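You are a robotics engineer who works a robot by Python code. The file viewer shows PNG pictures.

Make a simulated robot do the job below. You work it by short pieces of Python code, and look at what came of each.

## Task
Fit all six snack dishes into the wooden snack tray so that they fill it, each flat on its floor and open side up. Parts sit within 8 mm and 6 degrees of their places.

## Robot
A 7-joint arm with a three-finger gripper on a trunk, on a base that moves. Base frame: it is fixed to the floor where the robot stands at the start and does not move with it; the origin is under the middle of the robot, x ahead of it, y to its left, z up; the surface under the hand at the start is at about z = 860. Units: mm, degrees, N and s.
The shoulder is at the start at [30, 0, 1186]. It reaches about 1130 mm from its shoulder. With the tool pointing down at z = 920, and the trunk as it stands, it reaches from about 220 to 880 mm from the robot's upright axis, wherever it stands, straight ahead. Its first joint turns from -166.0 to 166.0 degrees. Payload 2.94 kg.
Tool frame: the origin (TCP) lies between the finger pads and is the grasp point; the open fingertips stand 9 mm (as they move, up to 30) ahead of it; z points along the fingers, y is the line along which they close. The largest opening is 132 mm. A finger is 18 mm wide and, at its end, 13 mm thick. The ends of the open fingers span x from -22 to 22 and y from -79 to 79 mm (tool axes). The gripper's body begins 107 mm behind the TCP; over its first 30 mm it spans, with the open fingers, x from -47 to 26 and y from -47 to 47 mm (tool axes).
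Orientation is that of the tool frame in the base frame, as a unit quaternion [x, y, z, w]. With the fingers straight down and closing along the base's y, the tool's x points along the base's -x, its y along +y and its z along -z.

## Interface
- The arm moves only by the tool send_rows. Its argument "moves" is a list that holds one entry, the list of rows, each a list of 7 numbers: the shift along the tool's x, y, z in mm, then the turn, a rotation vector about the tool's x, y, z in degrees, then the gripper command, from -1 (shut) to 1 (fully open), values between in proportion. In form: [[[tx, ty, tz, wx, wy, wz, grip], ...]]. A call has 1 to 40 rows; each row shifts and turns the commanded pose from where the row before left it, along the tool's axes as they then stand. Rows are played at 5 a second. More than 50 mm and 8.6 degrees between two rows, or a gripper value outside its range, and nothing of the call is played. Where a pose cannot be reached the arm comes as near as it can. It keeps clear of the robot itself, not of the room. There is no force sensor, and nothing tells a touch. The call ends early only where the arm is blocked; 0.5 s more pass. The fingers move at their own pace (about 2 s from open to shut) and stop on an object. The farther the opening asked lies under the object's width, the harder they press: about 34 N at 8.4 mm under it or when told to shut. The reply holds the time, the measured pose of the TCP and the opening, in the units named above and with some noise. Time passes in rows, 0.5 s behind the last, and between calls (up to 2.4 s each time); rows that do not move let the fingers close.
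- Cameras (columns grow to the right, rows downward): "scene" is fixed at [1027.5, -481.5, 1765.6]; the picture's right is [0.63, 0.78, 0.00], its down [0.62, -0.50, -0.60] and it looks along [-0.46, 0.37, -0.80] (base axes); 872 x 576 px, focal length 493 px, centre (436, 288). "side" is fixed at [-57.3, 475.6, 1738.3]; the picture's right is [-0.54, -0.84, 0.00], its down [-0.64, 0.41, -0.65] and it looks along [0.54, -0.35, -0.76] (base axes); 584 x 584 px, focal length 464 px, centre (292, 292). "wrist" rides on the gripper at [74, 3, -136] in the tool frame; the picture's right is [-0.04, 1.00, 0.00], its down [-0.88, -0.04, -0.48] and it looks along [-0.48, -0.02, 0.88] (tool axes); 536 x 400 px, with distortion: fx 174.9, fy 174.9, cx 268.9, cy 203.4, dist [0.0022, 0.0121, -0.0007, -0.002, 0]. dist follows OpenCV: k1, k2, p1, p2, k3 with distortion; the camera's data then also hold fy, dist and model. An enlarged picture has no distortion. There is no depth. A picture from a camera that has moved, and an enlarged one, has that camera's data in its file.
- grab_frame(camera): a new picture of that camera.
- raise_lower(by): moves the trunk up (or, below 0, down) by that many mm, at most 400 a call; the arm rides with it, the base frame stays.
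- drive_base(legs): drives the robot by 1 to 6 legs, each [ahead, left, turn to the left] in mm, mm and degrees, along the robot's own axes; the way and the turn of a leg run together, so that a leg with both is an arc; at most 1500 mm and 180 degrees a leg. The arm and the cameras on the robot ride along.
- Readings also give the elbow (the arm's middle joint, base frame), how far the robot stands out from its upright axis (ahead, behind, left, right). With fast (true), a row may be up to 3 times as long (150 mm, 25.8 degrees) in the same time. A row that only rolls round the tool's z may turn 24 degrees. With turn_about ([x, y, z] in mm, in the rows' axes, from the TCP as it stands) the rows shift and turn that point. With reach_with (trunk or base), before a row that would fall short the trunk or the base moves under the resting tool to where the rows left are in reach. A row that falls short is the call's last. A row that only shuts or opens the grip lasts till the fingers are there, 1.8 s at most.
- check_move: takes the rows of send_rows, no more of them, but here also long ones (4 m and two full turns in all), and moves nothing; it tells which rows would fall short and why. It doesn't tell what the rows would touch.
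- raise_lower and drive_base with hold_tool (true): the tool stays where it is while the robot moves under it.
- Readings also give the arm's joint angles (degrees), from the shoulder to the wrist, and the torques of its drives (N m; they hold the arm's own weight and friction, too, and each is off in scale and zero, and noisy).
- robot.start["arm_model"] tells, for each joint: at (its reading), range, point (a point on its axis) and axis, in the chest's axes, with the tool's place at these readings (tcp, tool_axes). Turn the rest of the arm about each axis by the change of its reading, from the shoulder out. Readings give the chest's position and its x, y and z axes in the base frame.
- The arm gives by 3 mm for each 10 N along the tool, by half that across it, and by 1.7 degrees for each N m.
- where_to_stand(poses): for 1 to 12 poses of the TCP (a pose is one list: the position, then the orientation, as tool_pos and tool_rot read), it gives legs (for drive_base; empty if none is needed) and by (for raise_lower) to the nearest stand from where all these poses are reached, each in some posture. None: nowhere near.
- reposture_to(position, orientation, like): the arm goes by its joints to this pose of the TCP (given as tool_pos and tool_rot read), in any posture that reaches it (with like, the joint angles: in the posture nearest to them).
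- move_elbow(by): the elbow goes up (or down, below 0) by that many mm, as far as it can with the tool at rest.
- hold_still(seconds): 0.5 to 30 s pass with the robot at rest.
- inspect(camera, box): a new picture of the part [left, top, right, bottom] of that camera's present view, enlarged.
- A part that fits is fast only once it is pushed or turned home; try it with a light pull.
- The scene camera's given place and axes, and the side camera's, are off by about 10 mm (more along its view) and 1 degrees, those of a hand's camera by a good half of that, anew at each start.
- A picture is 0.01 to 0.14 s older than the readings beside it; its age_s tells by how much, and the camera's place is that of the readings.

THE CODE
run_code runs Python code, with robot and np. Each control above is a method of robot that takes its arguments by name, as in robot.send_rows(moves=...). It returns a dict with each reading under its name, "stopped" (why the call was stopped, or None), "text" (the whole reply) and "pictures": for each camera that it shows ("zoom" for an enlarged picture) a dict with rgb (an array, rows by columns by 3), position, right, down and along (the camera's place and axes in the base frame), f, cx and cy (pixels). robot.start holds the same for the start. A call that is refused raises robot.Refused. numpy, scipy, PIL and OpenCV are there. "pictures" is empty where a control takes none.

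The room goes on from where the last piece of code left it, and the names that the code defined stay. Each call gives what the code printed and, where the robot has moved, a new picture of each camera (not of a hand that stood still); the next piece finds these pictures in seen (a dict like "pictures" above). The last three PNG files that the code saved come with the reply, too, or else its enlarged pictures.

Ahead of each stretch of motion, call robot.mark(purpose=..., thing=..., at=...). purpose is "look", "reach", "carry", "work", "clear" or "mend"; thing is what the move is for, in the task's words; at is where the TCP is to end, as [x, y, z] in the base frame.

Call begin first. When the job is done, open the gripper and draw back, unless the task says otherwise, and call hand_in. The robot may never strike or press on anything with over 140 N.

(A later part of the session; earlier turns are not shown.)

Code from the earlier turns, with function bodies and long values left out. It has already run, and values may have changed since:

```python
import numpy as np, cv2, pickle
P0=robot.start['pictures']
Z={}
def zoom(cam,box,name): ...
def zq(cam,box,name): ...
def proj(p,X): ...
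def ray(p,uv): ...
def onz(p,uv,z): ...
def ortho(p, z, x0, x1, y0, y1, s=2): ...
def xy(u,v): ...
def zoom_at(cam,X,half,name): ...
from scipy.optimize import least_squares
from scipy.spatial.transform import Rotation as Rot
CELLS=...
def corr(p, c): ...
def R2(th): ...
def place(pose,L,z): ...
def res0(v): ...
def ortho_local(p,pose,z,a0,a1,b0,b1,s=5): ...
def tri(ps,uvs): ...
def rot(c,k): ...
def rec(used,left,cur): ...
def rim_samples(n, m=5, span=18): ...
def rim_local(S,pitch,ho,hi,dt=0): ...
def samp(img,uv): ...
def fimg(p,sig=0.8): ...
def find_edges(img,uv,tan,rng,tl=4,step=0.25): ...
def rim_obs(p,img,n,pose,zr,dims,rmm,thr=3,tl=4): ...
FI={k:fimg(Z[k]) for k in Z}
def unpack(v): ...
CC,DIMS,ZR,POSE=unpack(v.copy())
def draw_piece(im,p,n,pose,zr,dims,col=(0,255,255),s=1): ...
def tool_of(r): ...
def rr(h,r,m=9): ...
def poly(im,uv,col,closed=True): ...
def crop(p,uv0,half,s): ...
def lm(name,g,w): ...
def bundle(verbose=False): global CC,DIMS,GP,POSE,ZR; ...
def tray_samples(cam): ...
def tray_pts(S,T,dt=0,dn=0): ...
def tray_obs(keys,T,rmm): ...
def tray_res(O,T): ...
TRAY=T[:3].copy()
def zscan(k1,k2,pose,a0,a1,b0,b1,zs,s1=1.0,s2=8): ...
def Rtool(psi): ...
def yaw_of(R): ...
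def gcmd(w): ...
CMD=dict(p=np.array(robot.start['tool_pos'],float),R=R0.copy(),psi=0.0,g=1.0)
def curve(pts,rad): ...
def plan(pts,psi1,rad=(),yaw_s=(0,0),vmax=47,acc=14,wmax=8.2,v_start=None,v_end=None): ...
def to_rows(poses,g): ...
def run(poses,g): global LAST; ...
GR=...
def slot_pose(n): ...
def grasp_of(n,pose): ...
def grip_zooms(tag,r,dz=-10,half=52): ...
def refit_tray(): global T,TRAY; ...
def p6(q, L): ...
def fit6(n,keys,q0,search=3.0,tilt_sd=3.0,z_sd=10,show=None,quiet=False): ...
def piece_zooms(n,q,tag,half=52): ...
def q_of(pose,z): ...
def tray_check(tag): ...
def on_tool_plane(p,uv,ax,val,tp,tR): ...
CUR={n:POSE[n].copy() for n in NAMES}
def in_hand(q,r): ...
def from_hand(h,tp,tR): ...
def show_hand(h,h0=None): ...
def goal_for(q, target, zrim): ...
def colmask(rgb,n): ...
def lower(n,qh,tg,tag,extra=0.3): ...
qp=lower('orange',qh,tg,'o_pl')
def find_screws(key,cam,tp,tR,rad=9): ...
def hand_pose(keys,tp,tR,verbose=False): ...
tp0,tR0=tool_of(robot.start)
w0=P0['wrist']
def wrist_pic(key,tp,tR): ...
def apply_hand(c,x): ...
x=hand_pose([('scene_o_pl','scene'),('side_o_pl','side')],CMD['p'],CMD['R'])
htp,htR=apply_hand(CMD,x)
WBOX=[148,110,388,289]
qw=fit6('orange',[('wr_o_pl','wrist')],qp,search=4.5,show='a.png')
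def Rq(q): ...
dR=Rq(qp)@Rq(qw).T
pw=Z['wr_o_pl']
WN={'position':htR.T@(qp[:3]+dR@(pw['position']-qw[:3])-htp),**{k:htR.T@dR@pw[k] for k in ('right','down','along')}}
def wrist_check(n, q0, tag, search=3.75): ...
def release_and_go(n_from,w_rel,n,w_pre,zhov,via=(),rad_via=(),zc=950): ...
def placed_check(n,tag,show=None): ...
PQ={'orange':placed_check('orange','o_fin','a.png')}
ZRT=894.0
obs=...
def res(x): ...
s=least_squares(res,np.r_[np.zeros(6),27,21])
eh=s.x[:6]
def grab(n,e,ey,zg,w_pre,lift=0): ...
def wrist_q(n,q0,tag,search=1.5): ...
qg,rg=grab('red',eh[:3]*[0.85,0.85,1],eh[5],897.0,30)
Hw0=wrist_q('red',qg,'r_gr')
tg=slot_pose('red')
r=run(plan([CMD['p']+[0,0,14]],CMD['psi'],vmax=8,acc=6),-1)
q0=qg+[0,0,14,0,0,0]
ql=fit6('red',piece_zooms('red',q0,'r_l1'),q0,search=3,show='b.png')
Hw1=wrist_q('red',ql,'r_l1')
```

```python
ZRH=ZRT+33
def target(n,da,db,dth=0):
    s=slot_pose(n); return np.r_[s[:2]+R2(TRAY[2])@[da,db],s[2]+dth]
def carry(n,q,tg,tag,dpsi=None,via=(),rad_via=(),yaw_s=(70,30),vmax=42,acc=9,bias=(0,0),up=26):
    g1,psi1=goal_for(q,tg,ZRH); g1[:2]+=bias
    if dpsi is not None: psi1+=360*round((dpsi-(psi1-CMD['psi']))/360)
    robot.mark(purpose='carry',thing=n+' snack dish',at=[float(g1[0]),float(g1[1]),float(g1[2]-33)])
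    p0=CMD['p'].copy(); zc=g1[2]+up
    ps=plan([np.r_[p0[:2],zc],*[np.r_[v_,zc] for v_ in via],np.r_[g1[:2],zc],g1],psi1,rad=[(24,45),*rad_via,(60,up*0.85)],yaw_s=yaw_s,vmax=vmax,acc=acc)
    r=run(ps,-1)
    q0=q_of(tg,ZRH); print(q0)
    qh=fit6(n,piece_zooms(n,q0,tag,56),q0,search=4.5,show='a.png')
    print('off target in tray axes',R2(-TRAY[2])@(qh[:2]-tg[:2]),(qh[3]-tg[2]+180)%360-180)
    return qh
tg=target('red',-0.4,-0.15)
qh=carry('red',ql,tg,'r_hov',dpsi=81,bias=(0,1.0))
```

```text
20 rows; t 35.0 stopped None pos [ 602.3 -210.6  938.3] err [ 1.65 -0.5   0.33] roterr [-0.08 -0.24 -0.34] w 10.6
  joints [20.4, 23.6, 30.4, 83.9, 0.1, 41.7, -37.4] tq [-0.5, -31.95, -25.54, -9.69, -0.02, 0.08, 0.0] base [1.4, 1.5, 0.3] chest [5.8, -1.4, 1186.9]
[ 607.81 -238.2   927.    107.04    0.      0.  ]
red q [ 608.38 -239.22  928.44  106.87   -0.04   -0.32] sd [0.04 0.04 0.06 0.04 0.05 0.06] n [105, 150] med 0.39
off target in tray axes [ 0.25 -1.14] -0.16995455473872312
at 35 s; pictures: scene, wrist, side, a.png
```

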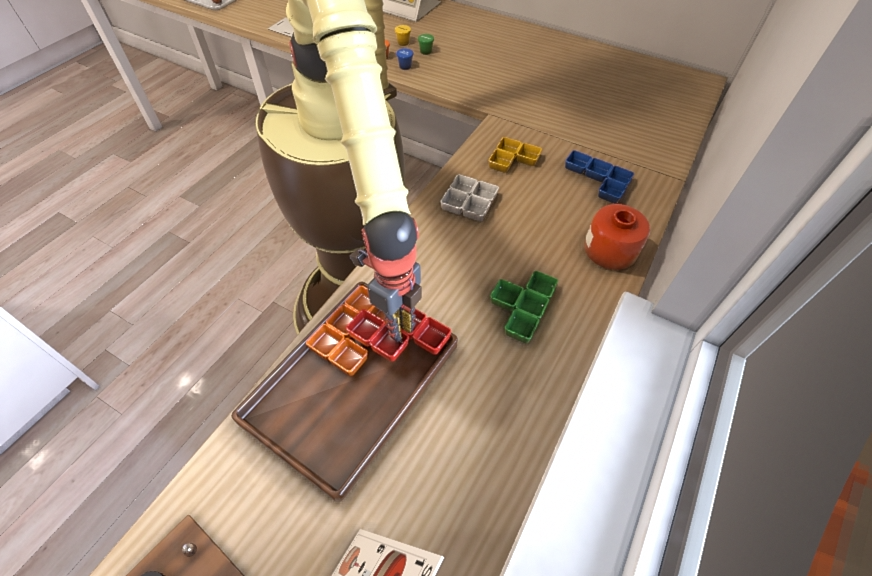

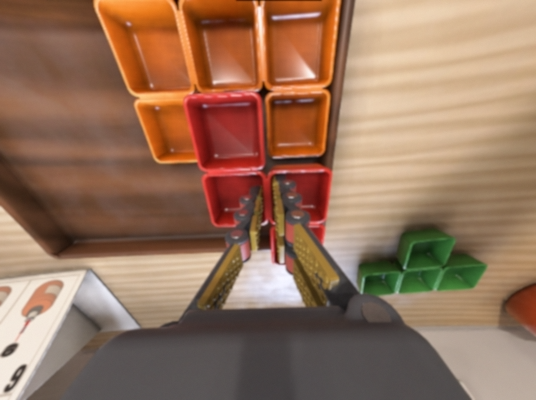

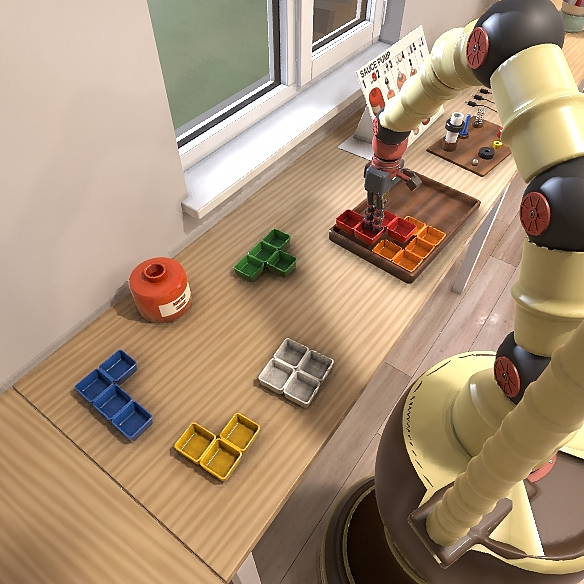

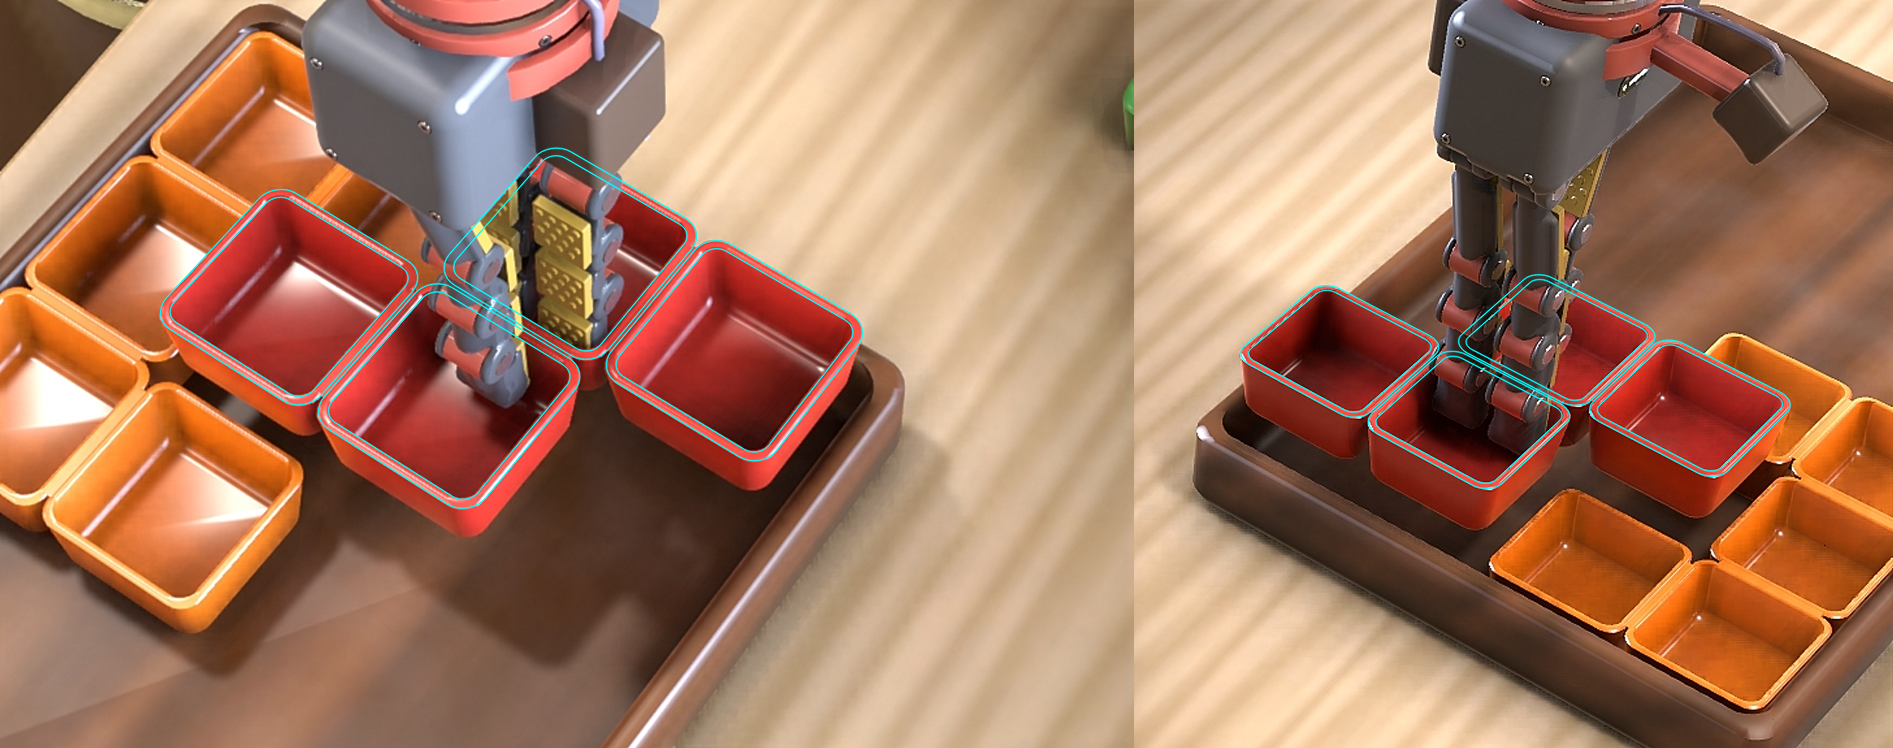

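```python
qp=lower('red',qh,target('red',-0.1,-0.05),'r_pl',extra=0.5)
```

```text
6 rows; t 36.5 stopped None pos [ 602.4 -210.5  903.3] err [ 2.15 -1.57  0.27] roterr [-0.03  0.23 -0.04] w 10.6
  joints [20.2, 26.4, 31.6, 82.9, 0.0, 39.0, -37.7] tq [-0.26, -30.23, -23.38, -8.02, -0.13, 0.1, 0.18] base [1.4, 1.5, 0.3] chest [5.6, -1.4, 1187.0]
red q [ 608.59 -237.89  894.07  107.42   -0.16   -0.09] sd [0.04 0.04 0.06 0.04 0.06 0.06] n [111, 150] med 0.41
off in tray axes [ 0.44 -0.08] 0.3817906825472619 z 0.06652578834382439
at 36 s; pictures: scene, wrist, side, a.png
```

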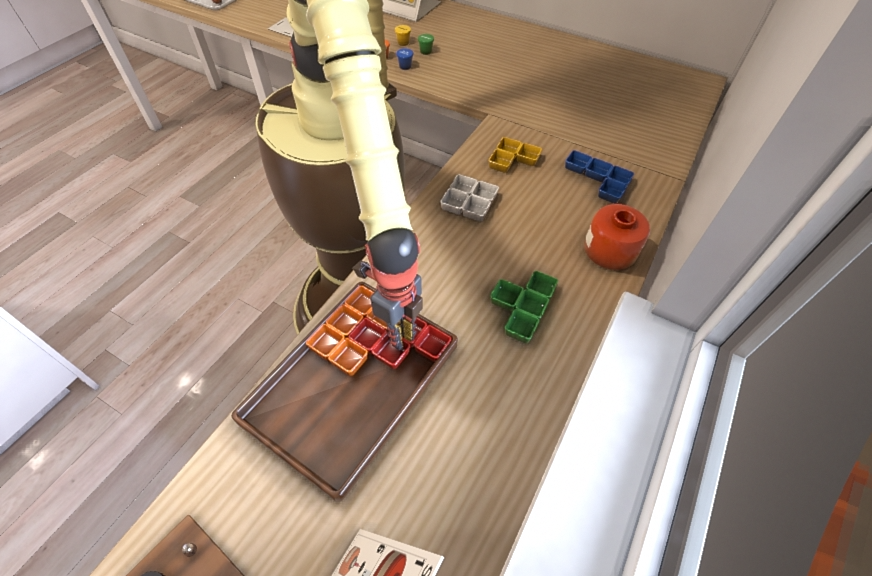

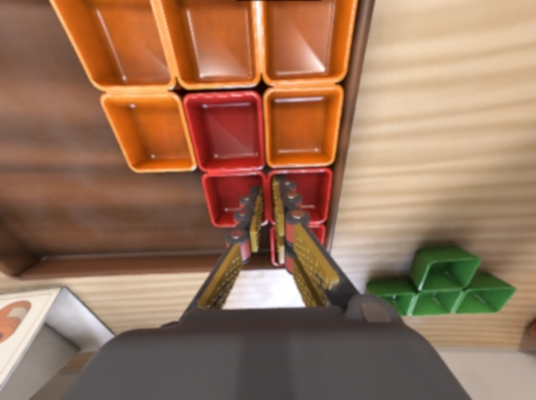

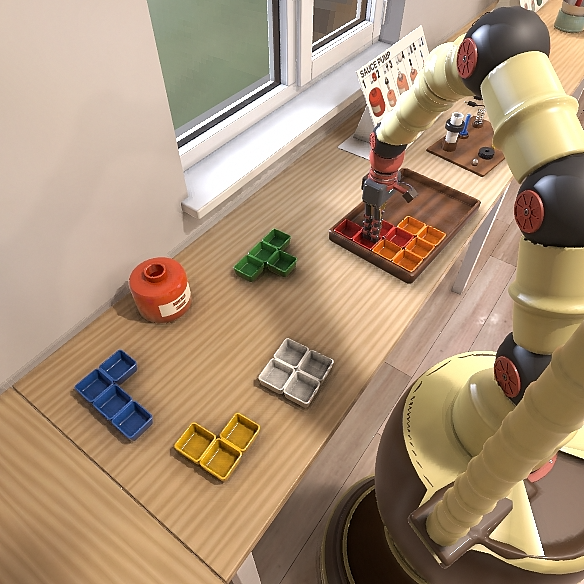

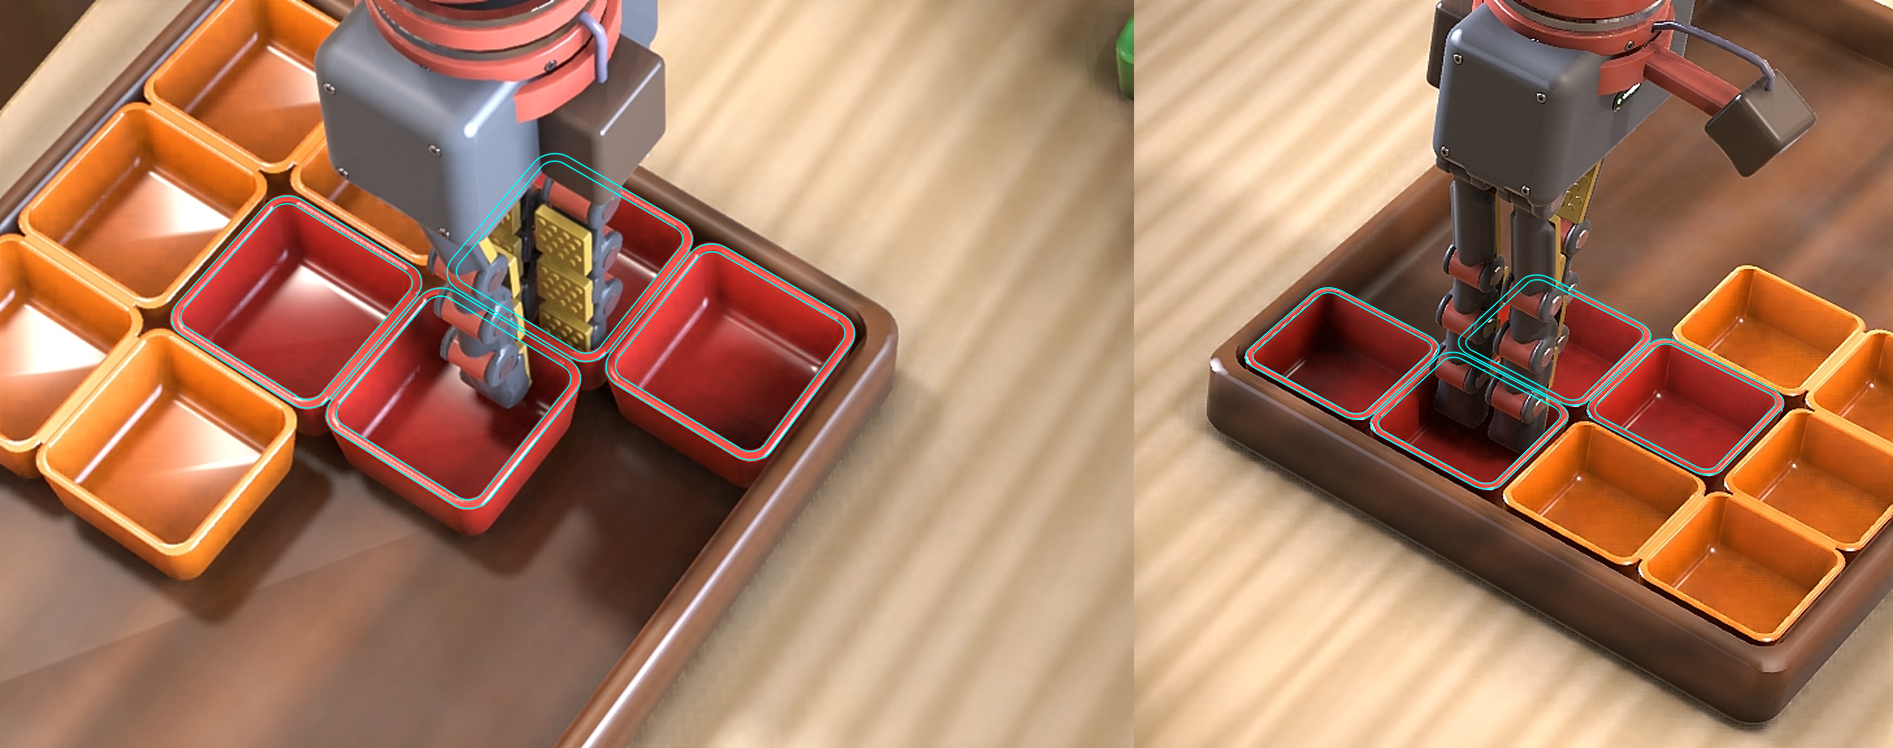

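```python
CMD['p']=CMD['p']+[1.6,1.0,0]; CMD['psi']-=0.15; CMD['R']=Rtool(CMD['psi'])
GR['green']=((0,0),0); GR['blue']=((1,0),-90)
r=release_and_go('red',26,'green',90,923)
e,ey=wrist_check('green',q_of(CUR['green'],ZR),'g_pre')
for cam in ('scene','side'): zoom_at(cam,CMD['p']+[0,0,70],52,cam+'_g_pre')
eh=hand_pose([('scene_g_pre','scene'),('side_g_pre','side')],CMD['p'],CMD['R'],True)
PQ['red']=placed_check('red','r_fin','a.png'); PQ['orange']=placed_check('orange','o_fin')
```

```text
1 rows; t 37.4 stopped None pos [ 601.7 -209.9  901.8] err [-0.15 -1.97 -1.23] roterr [0.08 0.24 0.11] w 26.2
  joints [20.2, 26.5, 31.7, 82.8, 0.0, 38.9, -37.7] tq [-0.11, -31.93, -23.68, -8.09, -0.06, -0.04, -0.02] base [1.4, 1.5, 0.3] chest [5.8, -1.4, 1186.9]
13 rows; t 40.9 stopped None pos [706.4  69.6 923.6] err [1.22 0.33 0.6 ] roterr [0.18 0.27 0.06] w 90.1
  joints [-5.7, 34.2, 26.3, 71.9, 0.3, 47.4, -17.8] tq [0.36, -34.86, -25.38, -9.42, 0.01, 0.06, -0.02] base [1.4, 1.5, 0.3] chest [6.3, 1.9, 1185.4]
green q [705.07  69.3  885.26  23.13  -0.03  -0.05] sd [0.08 0.05 0.17 0.05 0.08 0.09] n [112] med 0.39
  hand-cmd by wrist [ 0.11 -0.03  0.75] yaw 0.13
8 screws; hand-cmd [ 0.83  0.59  0.35  0.05  0.1  -0.1 ] rms 0.23 ['-_+_0', '-_+_1', '-_-_0', '-_-_1', '+_+_0', '+_+_1', '+_-_0', '+_-_1']
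red q [ 609.07 -237.8   894.    107.49   -0.12   -0.08] sd [0.04 0.05 0.06 0.04 0.05 0.06] n [107, 182] med 0.42
   red off in tray axes [ 0.92 -0.13] 0.44 z 0.0
orange q [ 492.39 -273.67  894.05   17.07   -0.11    0.  ] sd [0.05 0.09 0.08 0.04 0.04 0.07] n [67, 192] med 0.62
   orange off in tray axes [-1.12 -0.23] 0.02 z 0.05
at 41 s; pictures: scene, wrist, side, w.png, a.png
```

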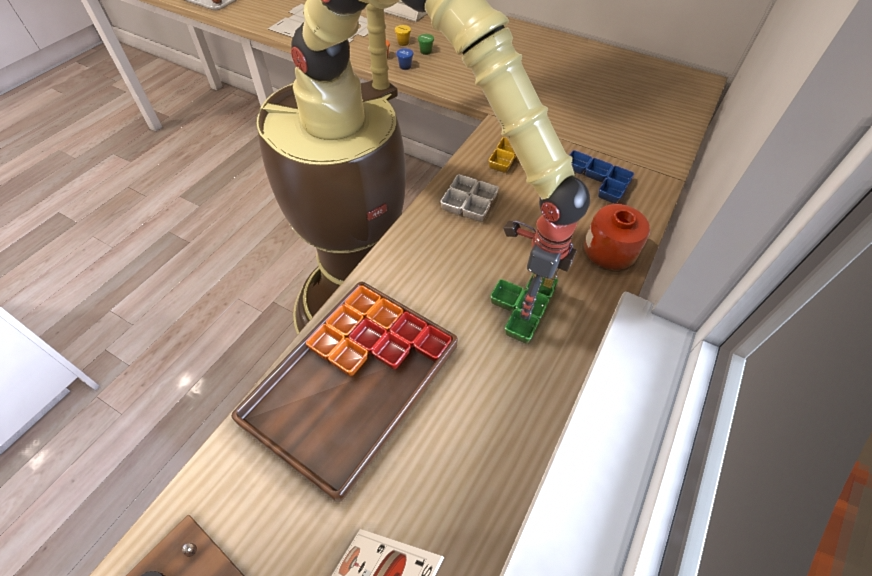

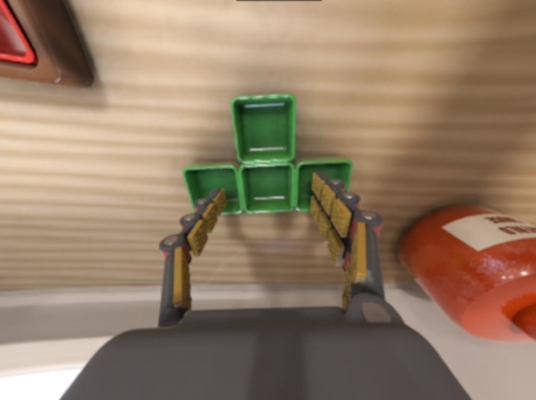

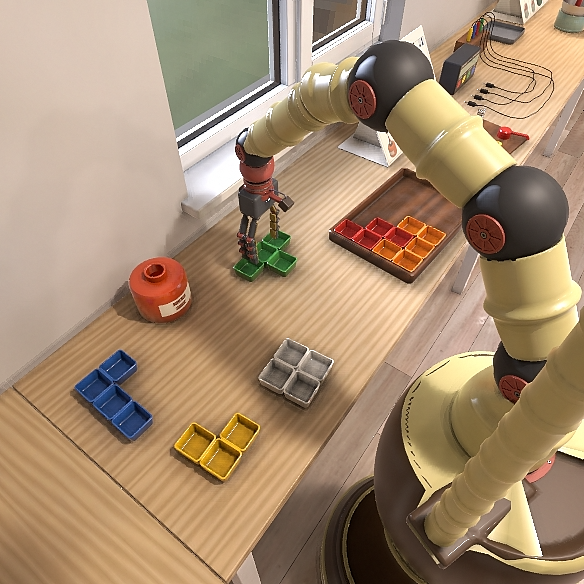

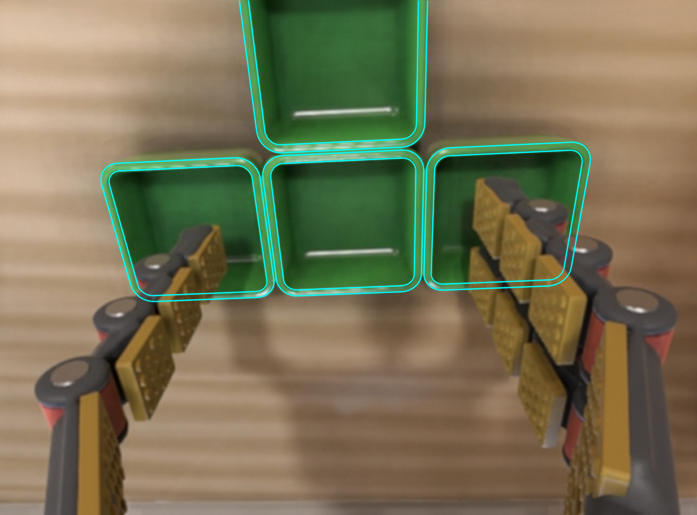

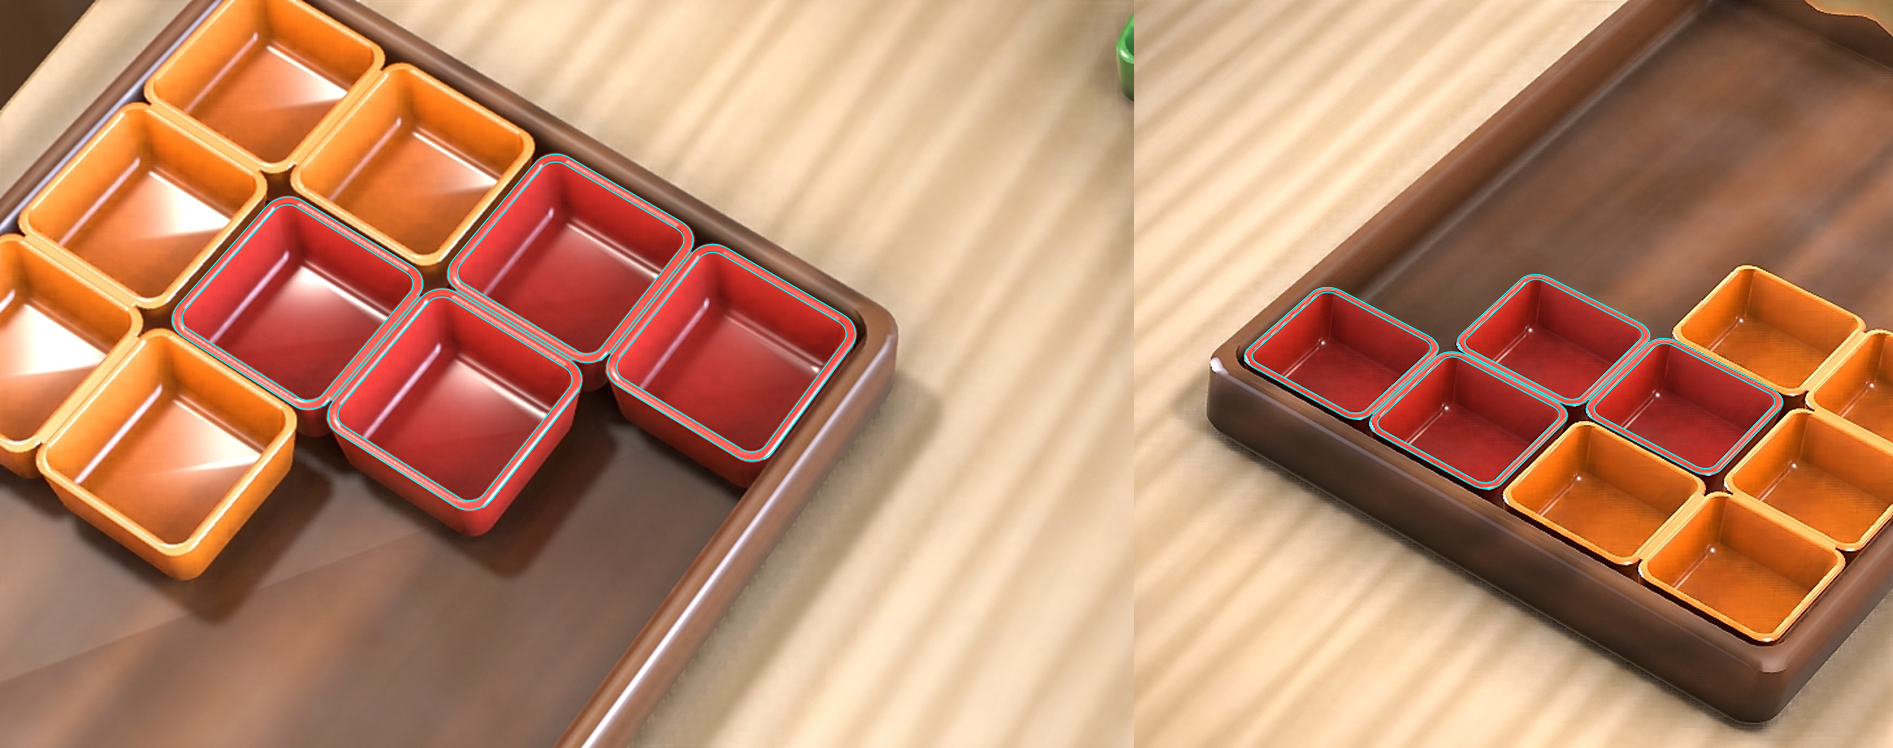

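```python
qg,rg=grab('green',(e+eh[:3])/2,0,897.5,90)
assert 68<rg['width']<73 and abs(qg[2]-ZR)<1
def carry2(n,q,tg,tag,dpsi=None,via=(),rad_via=(),yaw_s=(70,30),vmax=42,acc=9,bias=(0,0),up=26):
    g1,psi1=goal_for(q,tg,ZRH); g1[:2]+=bias
    if dpsi is not None: psi1+=360*round((dpsi-(psi1-CMD['psi']))/360)
    robot.mark(purpose='carry',thing=n+' snack dish',at=[float(g1[0]),float(g1[1]),float(g1[2]-33)])
    p0=CMD['p'].copy(); zc=g1[2]+up
    ps=plan([np.r_[p0[:2],zc],*[np.r_[v_,zc] for v_ in via],np.r_[g1[:2],zc],g1],psi1,rad=[(32,45),*rad_via,(60,up*0.85)],yaw_s=yaw_s,vmax=vmax,acc=acc)
    r=run(ps,-1)
    q0=q_of(tg,ZRH); print(q0)
    qh=fit6(n,piece_zooms(n,q0,tag,56),q0,search=4.5,show='a.png')
    print('off target in tray axes',R2(-TRAY[2])@(qh[:2]-tg[:2]),(qh[3]-tg[2]+180)%360-180)
    return qh
tg=target('green',0.7,-0.1)
qh=carry2('green',qg,tg,'g_hov',bias=(0,1.3))
```

```text
5 rows; t 43.7 stopped None pos [705.2  68.2 897.5] err [ 0.49 -0.79  0.55] roterr [-0.14  0.09  0.17] w 70.9
  joints [-5.8, 35.8, 27.3, 71.7, -0.2, 44.9, -17.4] tq [-0.35, -35.2, -25.63, -9.75, 0.05, 0.05, -0.01] base [1.4, 1.5, 0.3] chest [6.4, 1.8, 1185.4]
[705.18  69.27 886.    23.26   0.     0.  ]
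green q [704.52  69.   885.92  23.21  -0.08   0.06] sd [0.03 0.04 0.05 0.03 0.05 0.06] n [142, 139] med 0.49
16 rows; t 48.1 stopped None pos [ 683.8 -276.   937.9] err [-0.2   0.34 -0.13] roterr [0.1  0.13 0.04] w 70.9
  joints [23.0, 37.8, 23.7, 66.6, 0.0, 51.7, -40.2] tq [0.67, -37.71, -26.33, -10.28, -0.05, -0.05, 0.03] base [1.4, 1.5, 0.3] chest [8.2, -2.0, 1185.2]
[ 683.81 -277.62  927.     17.04    0.      0.  ]
green q [ 683.54 -276.44  926.78   16.98    0.08   -0.01] sd [0.03 0.03 0.05 0.03 0.04 0.07] n [116, 122] med 0.33
off target in tray axes [0.09 1.2 ] -0.06432289776853395
at 48 s; pictures: scene, wrist, side, a.png
```

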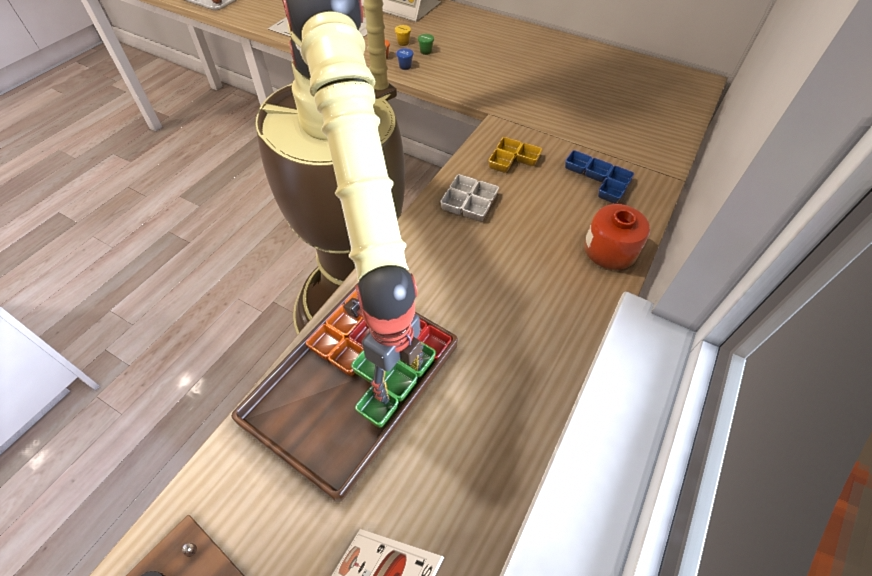

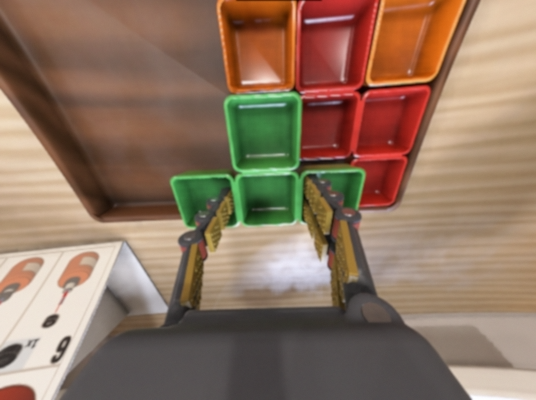

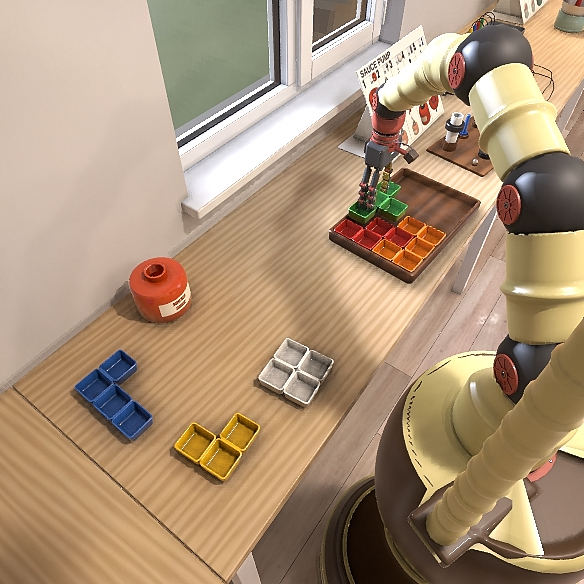

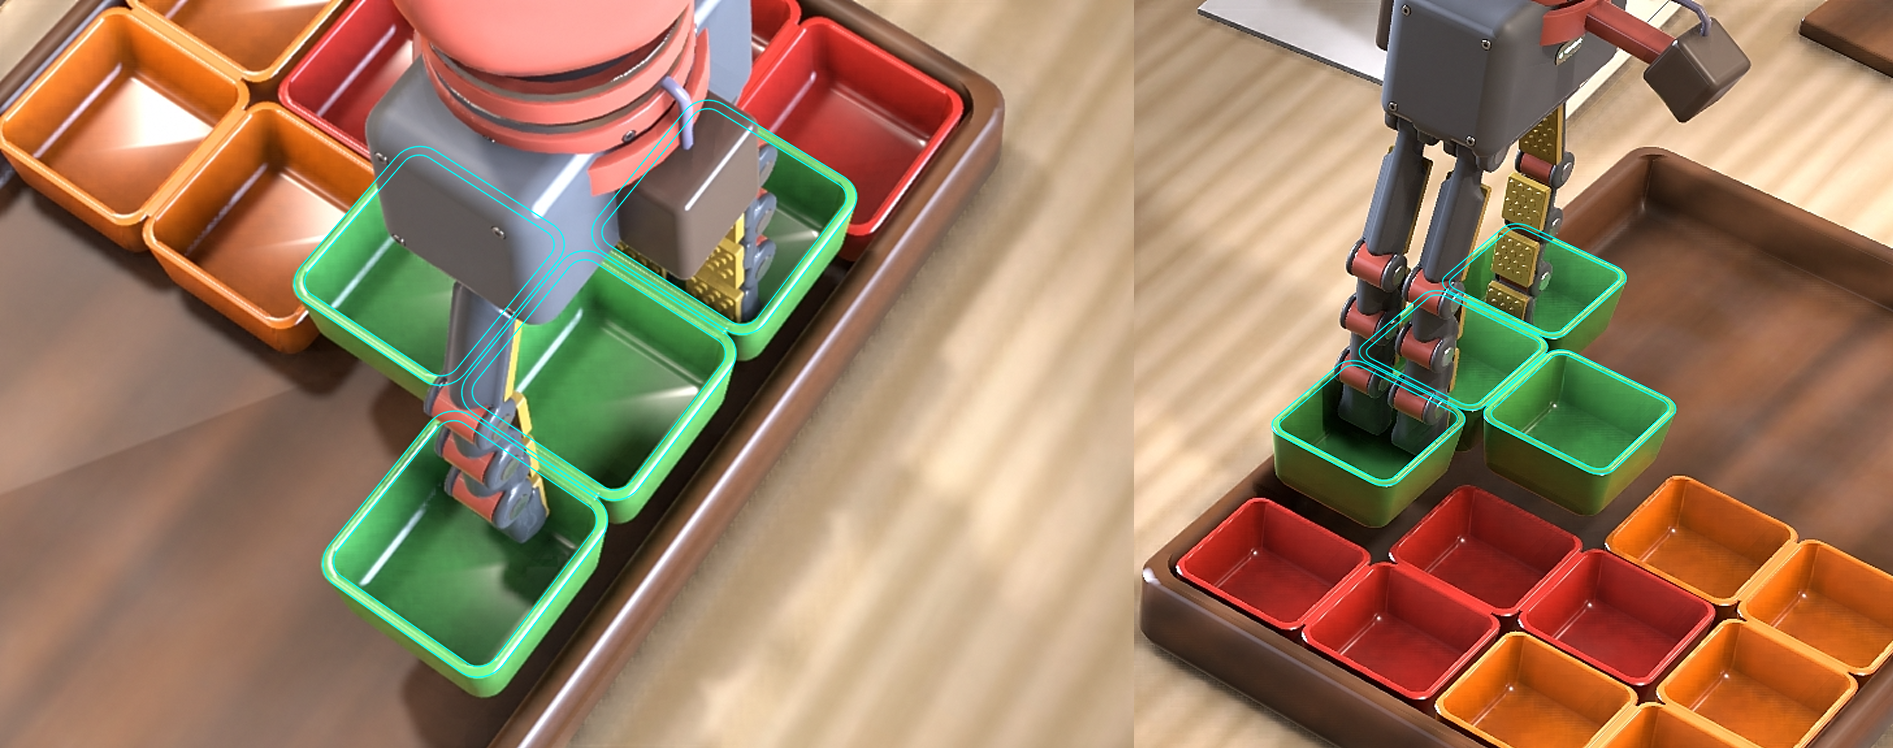

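```python
qp=lower('green',qh,target('green',0.7,-0.1),'g_pl',extra=0.4)
```

```text
6 rows; t 49.8 stopped None pos [ 684.3 -278.6  904.5] err [ 0.03 -1.08 -0.34] roterr [-0.02  0.11 -0.02] w 70.9
  joints [23.1, 40.1, 24.6, 65.9, 0.0, 49.2, -40.2] tq [-0.72, -37.53, -26.14, -9.26, -0.13, 0.14, 0.14] base [1.4, 1.5, 0.3] chest [8.3, -2.2, 1185.2]
green q [ 683.9  -278.18  894.32   16.98    0.1     0.01] sd [0.03 0.03 0.05 0.03 0.05 0.07] n [117, 133] med 0.36
off in tray axes [ 0.63 -0.66] -0.06519602564381444 z 0.3199275488066178
at 50 s; pictures: scene, wrist, side, a.png
```

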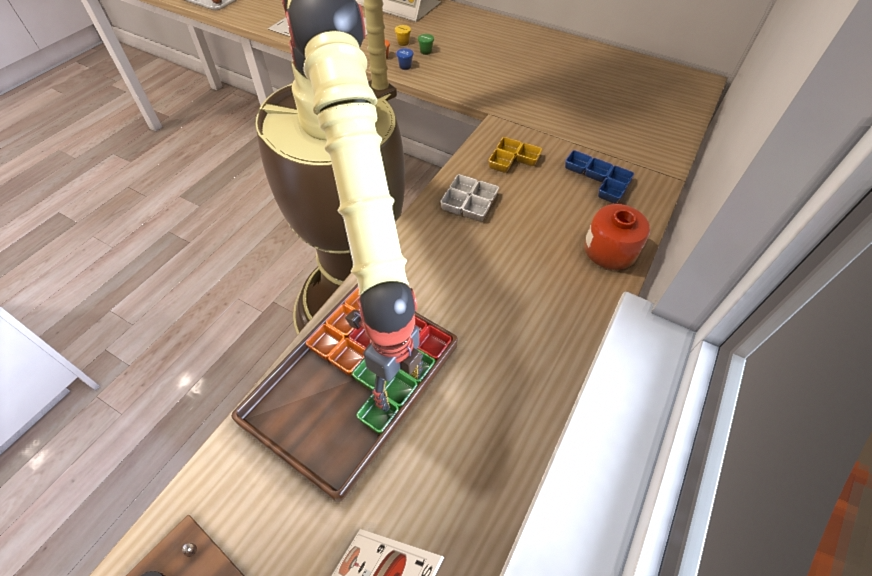

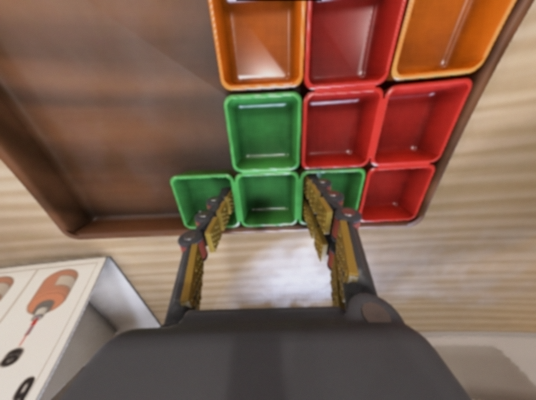

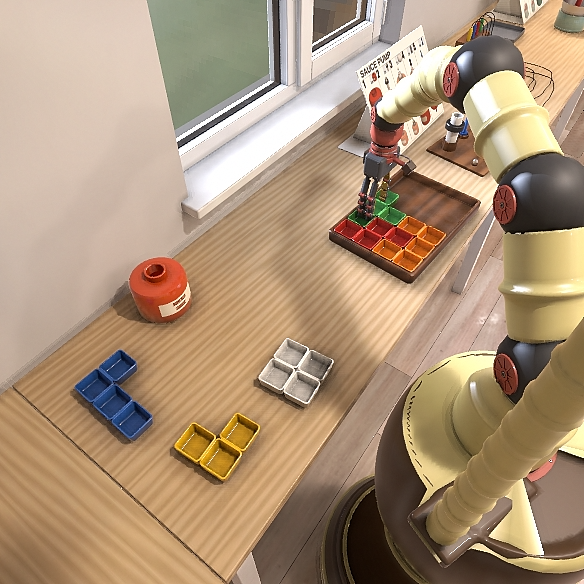

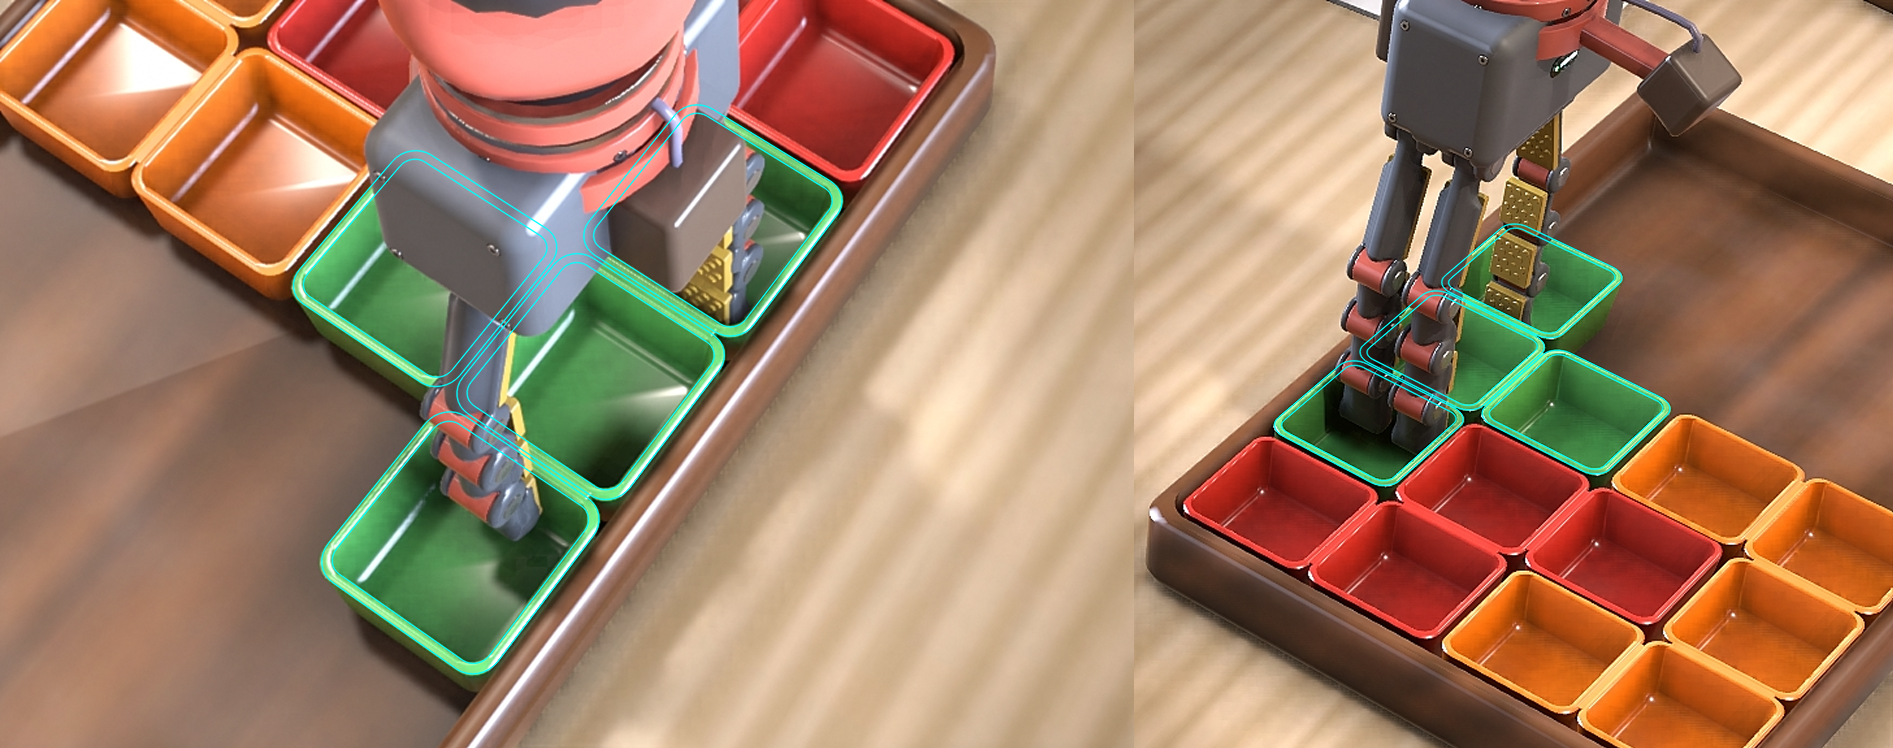

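```python
r=release_and_go('green',88,'blue',90,923,via=[np.array([502,290,950.])],rad_via=[(250,150)])
e,ey=wrist_check('blue',q_of(CUR['blue'],ZR),'b_pre')
for cam in ('scene','side'): zoom_at(cam,CMD['p']+[0,0,70],56,cam+'_b_pre')
eh=hand_pose([('scene_b_pre','scene'),('side_b_pre','side')],CMD['p'],CMD['R'],True)
PQ['green']=placed_check('green','g_fin','a.png'); PQ['red']=placed_check('red','r_fin'); PQ['orange']=placed_check('orange','o_fin')
```

```text
1 rows; t 50.5 stopped None pos [ 683.8 -278.3  904.6] err [-0.47 -0.78 -0.24] roterr [-0.02  0.11 -0.02] w 88.0
  joints [23.1, 40.1, 24.6, 65.9, 0.0, 49.3, -40.2] tq [0.02, -36.77, -26.04, -9.98, 0.01, 0.21, 0.01] base [1.4, 1.5, 0.3] chest [8.1, -2.1, 1185.2]
25 rows; t 56.5 stopped None pos [498.7 533.8 922.1] err [-3.17 -1.13 -0.9 ] roterr [-0.07 -0.09  0.04] w 90.0
  joints [-48.7, 38.4, 24.7, 66.3, -0.1, 50.3, 119.6] tq [0.19, -37.74, -26.28, -9.86, -0.11, -0.18, 0.0] base [1.4, 1.5, 0.3] chest [7.6, 6.3, 1184.4]
blue q [449.13 514.95 883.61  18.83   0.09  -0.05] sd [0.08 0.13 0.21 0.07 0.09 0.09] n [93] med 0.69
  hand-cmd by wrist [-4.07  0.62  2.31] yaw 0.25
4 screws; hand-cmd [-3.04  0.73  0.21 -0.02 -0.04  0.  ] rms 0.24 ['-_+_0', '-_+_1', '-_-_0', '-_-_1']
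green q [ 683.39 -277.79  894.17   17.03   -0.01    0.03] sd [0.05 0.04 0.11 0.04 0.08 0.1 ] n [169, 26] med 0.47
   green off in tray axes [ 0.25 -0.14] -0.01 z 0.17
red q [ 608.26 -237.29  892.7   107.3     0.07   -0.13] sd [0.82 0.65 1.57 0.1  0.21 0.28] n [113, 0] med 0.52
   red off in tray axes [0.29 0.59] 0.25 z -1.3
orange q [ 491.23 -272.9   892.31   16.94    0.09    0.26] sd [0.9  0.42 1.52 0.11 0.17 0.26] n [84, 0] med 0.63
   orange off in tray axes [-2.01  0.84] -0.1 z -1.69
at 57 s; pictures: scene, wrist, side, w.png, a.png
```

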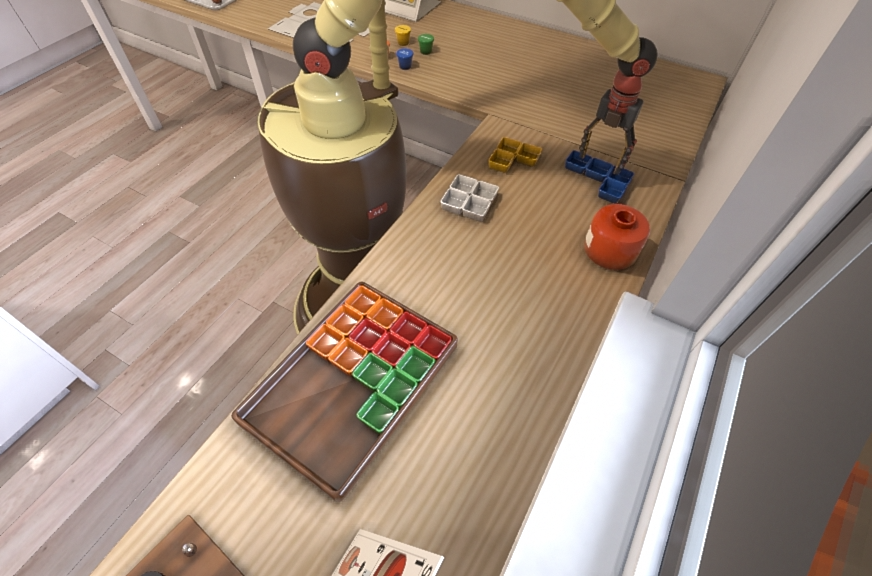

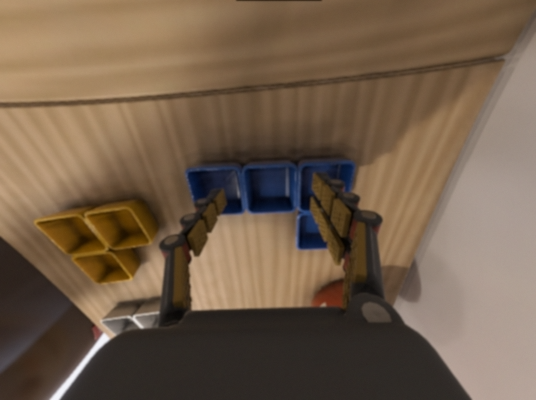

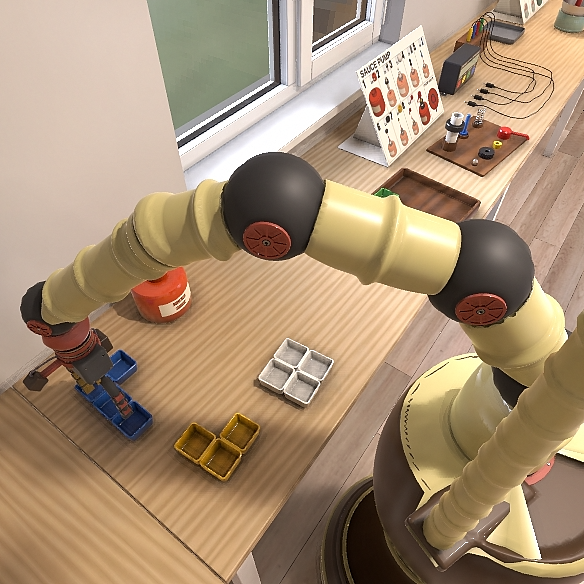

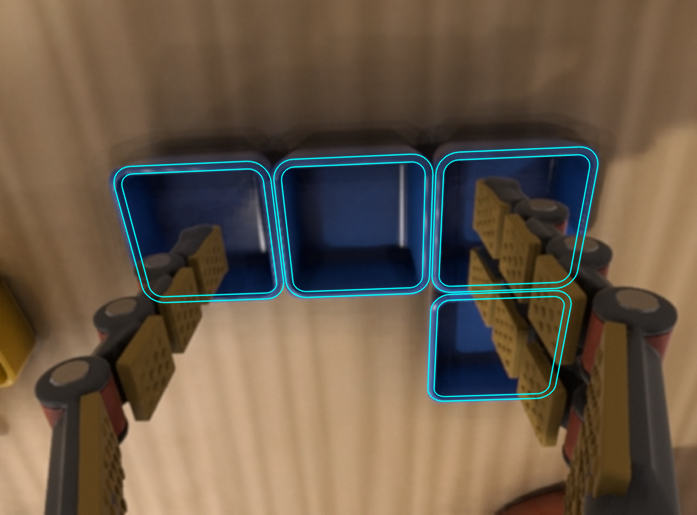

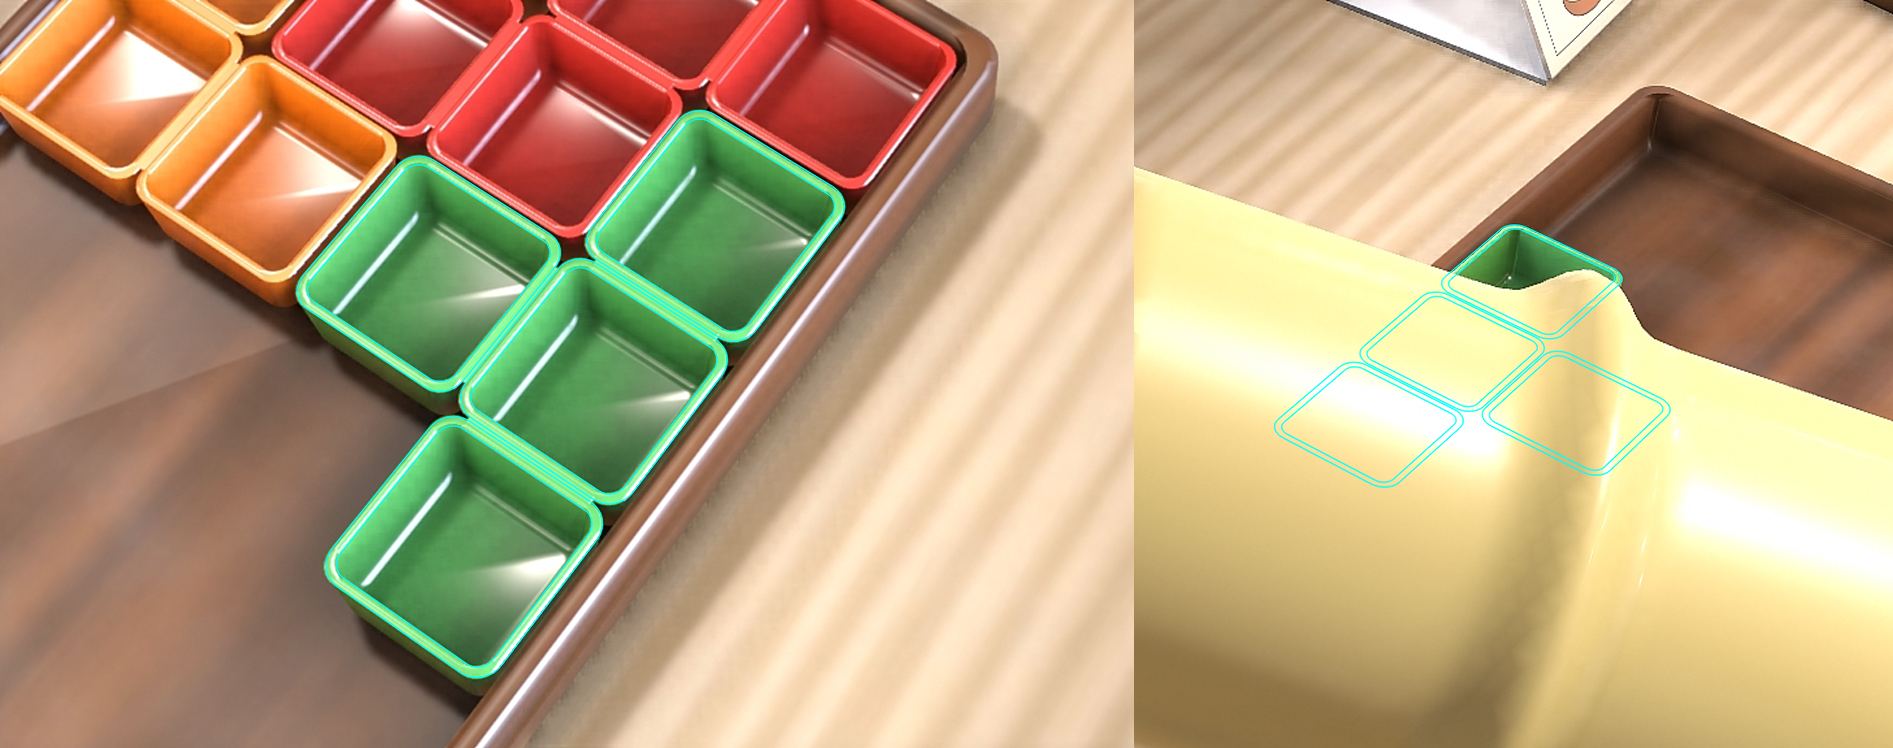

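```python
def bottle_clear(n,q,ps):
    L=np.concatenate([rr(29.5,8,3)+np.array(c)*60 for c in CELLS[n]]); rel=p6(q,L)[:,:2]-CMD['p'][:2]; m=1e9
    for (p,psi),(p2,psi2) in zip(ps[:-1],ps[1:]):
        for t in (0,.33,.66):
            P=rel@R2(psi+(psi2-psi)*t-CMD['psi']).T+(p+(p2-p)*t)[:2]; m=min(m,np.linalg.norm(P-[702.5,343],axis=1).min()-75)
    return m
qg,rg=grab('blue',np.array([-3.3,0.6,0.2]),0.1,897.5,90)
assert 68<rg['width']<73 and abs(qg[2]-ZR)<1
tg=target('blue',-0.5,-0.2)
g1,psi1=goal_for(qg,tg,ZRH); zc=g1[2]+26; via=[np.array([465,330.])]
ps=plan([np.r_[CMD['p'][:2],zc],np.r_[via[0],zc],np.r_[g1[:2],zc],g1],psi1,rad=[(32,45),(140,200),(60,22)],yaw_s=(70,30),vmax=44,acc=9)
c=bottle_clear('blue',qg,ps); print('bottle clearance',c,len(ps)); assert c>25
qh=carry2('blue',qg,tg,'b_hov',via=via,rad_via=[(140,200)],vmax=44,bias=(-3,1))
```

```text
5 rows; t 59.2 stopped None pos [505.6 534.1 898.6] err [ 0.43 -0.23  1.3 ] roterr [-0.12  0.23  0.24] w 70.4
  joints [-48.3, 40.8, 24.9, 64.9, 0.0, 49.2, 119.1] tq [0.27, -36.44, -26.04, -10.12, 0.16, 0.06, -0.06] base [1.4, 1.5, 0.3] chest [7.6, 6.2, 1184.4]
[445.15 515.32 886.    19.08   0.     0.  ]
blue q [447.47 516.72 885.93  18.87  -0.09  -0.01] sd [0.03 0.05 0.07 0.03 0.07 0.05] n [151, 127] med 0.67
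bottle clearance 35.15751169165067 29
29 rows; t 66.1 stopped None pos [ 582.6 -373.   938.3] err [-0.79 -1.56 -0.07] roterr [-0.12  0.23  0.26] w 70.4
  joints [34.0, 31.1, 28.0, 73.8, -0.2, 46.7, 38.8] tq [0.39, -34.82, -26.26, -10.42, 0.03, -0.04, 0.02] base [1.4, 1.5, 0.3] chest [6.3, -3.2, 1189.5]
[ 528.15 -388.2   927.     17.04    0.      0.  ]
blue q [ 522.97 -387.63  925.69   17.05   -0.17   -0.12] sd [0.03 0.05 0.07 0.03 0.07 0.04] n [93, 143] med 0.43
off target in tray axes [-4.79  2.06] 0.008448765559535332
at 66 s; pictures: scene, wrist, side, a.png
```

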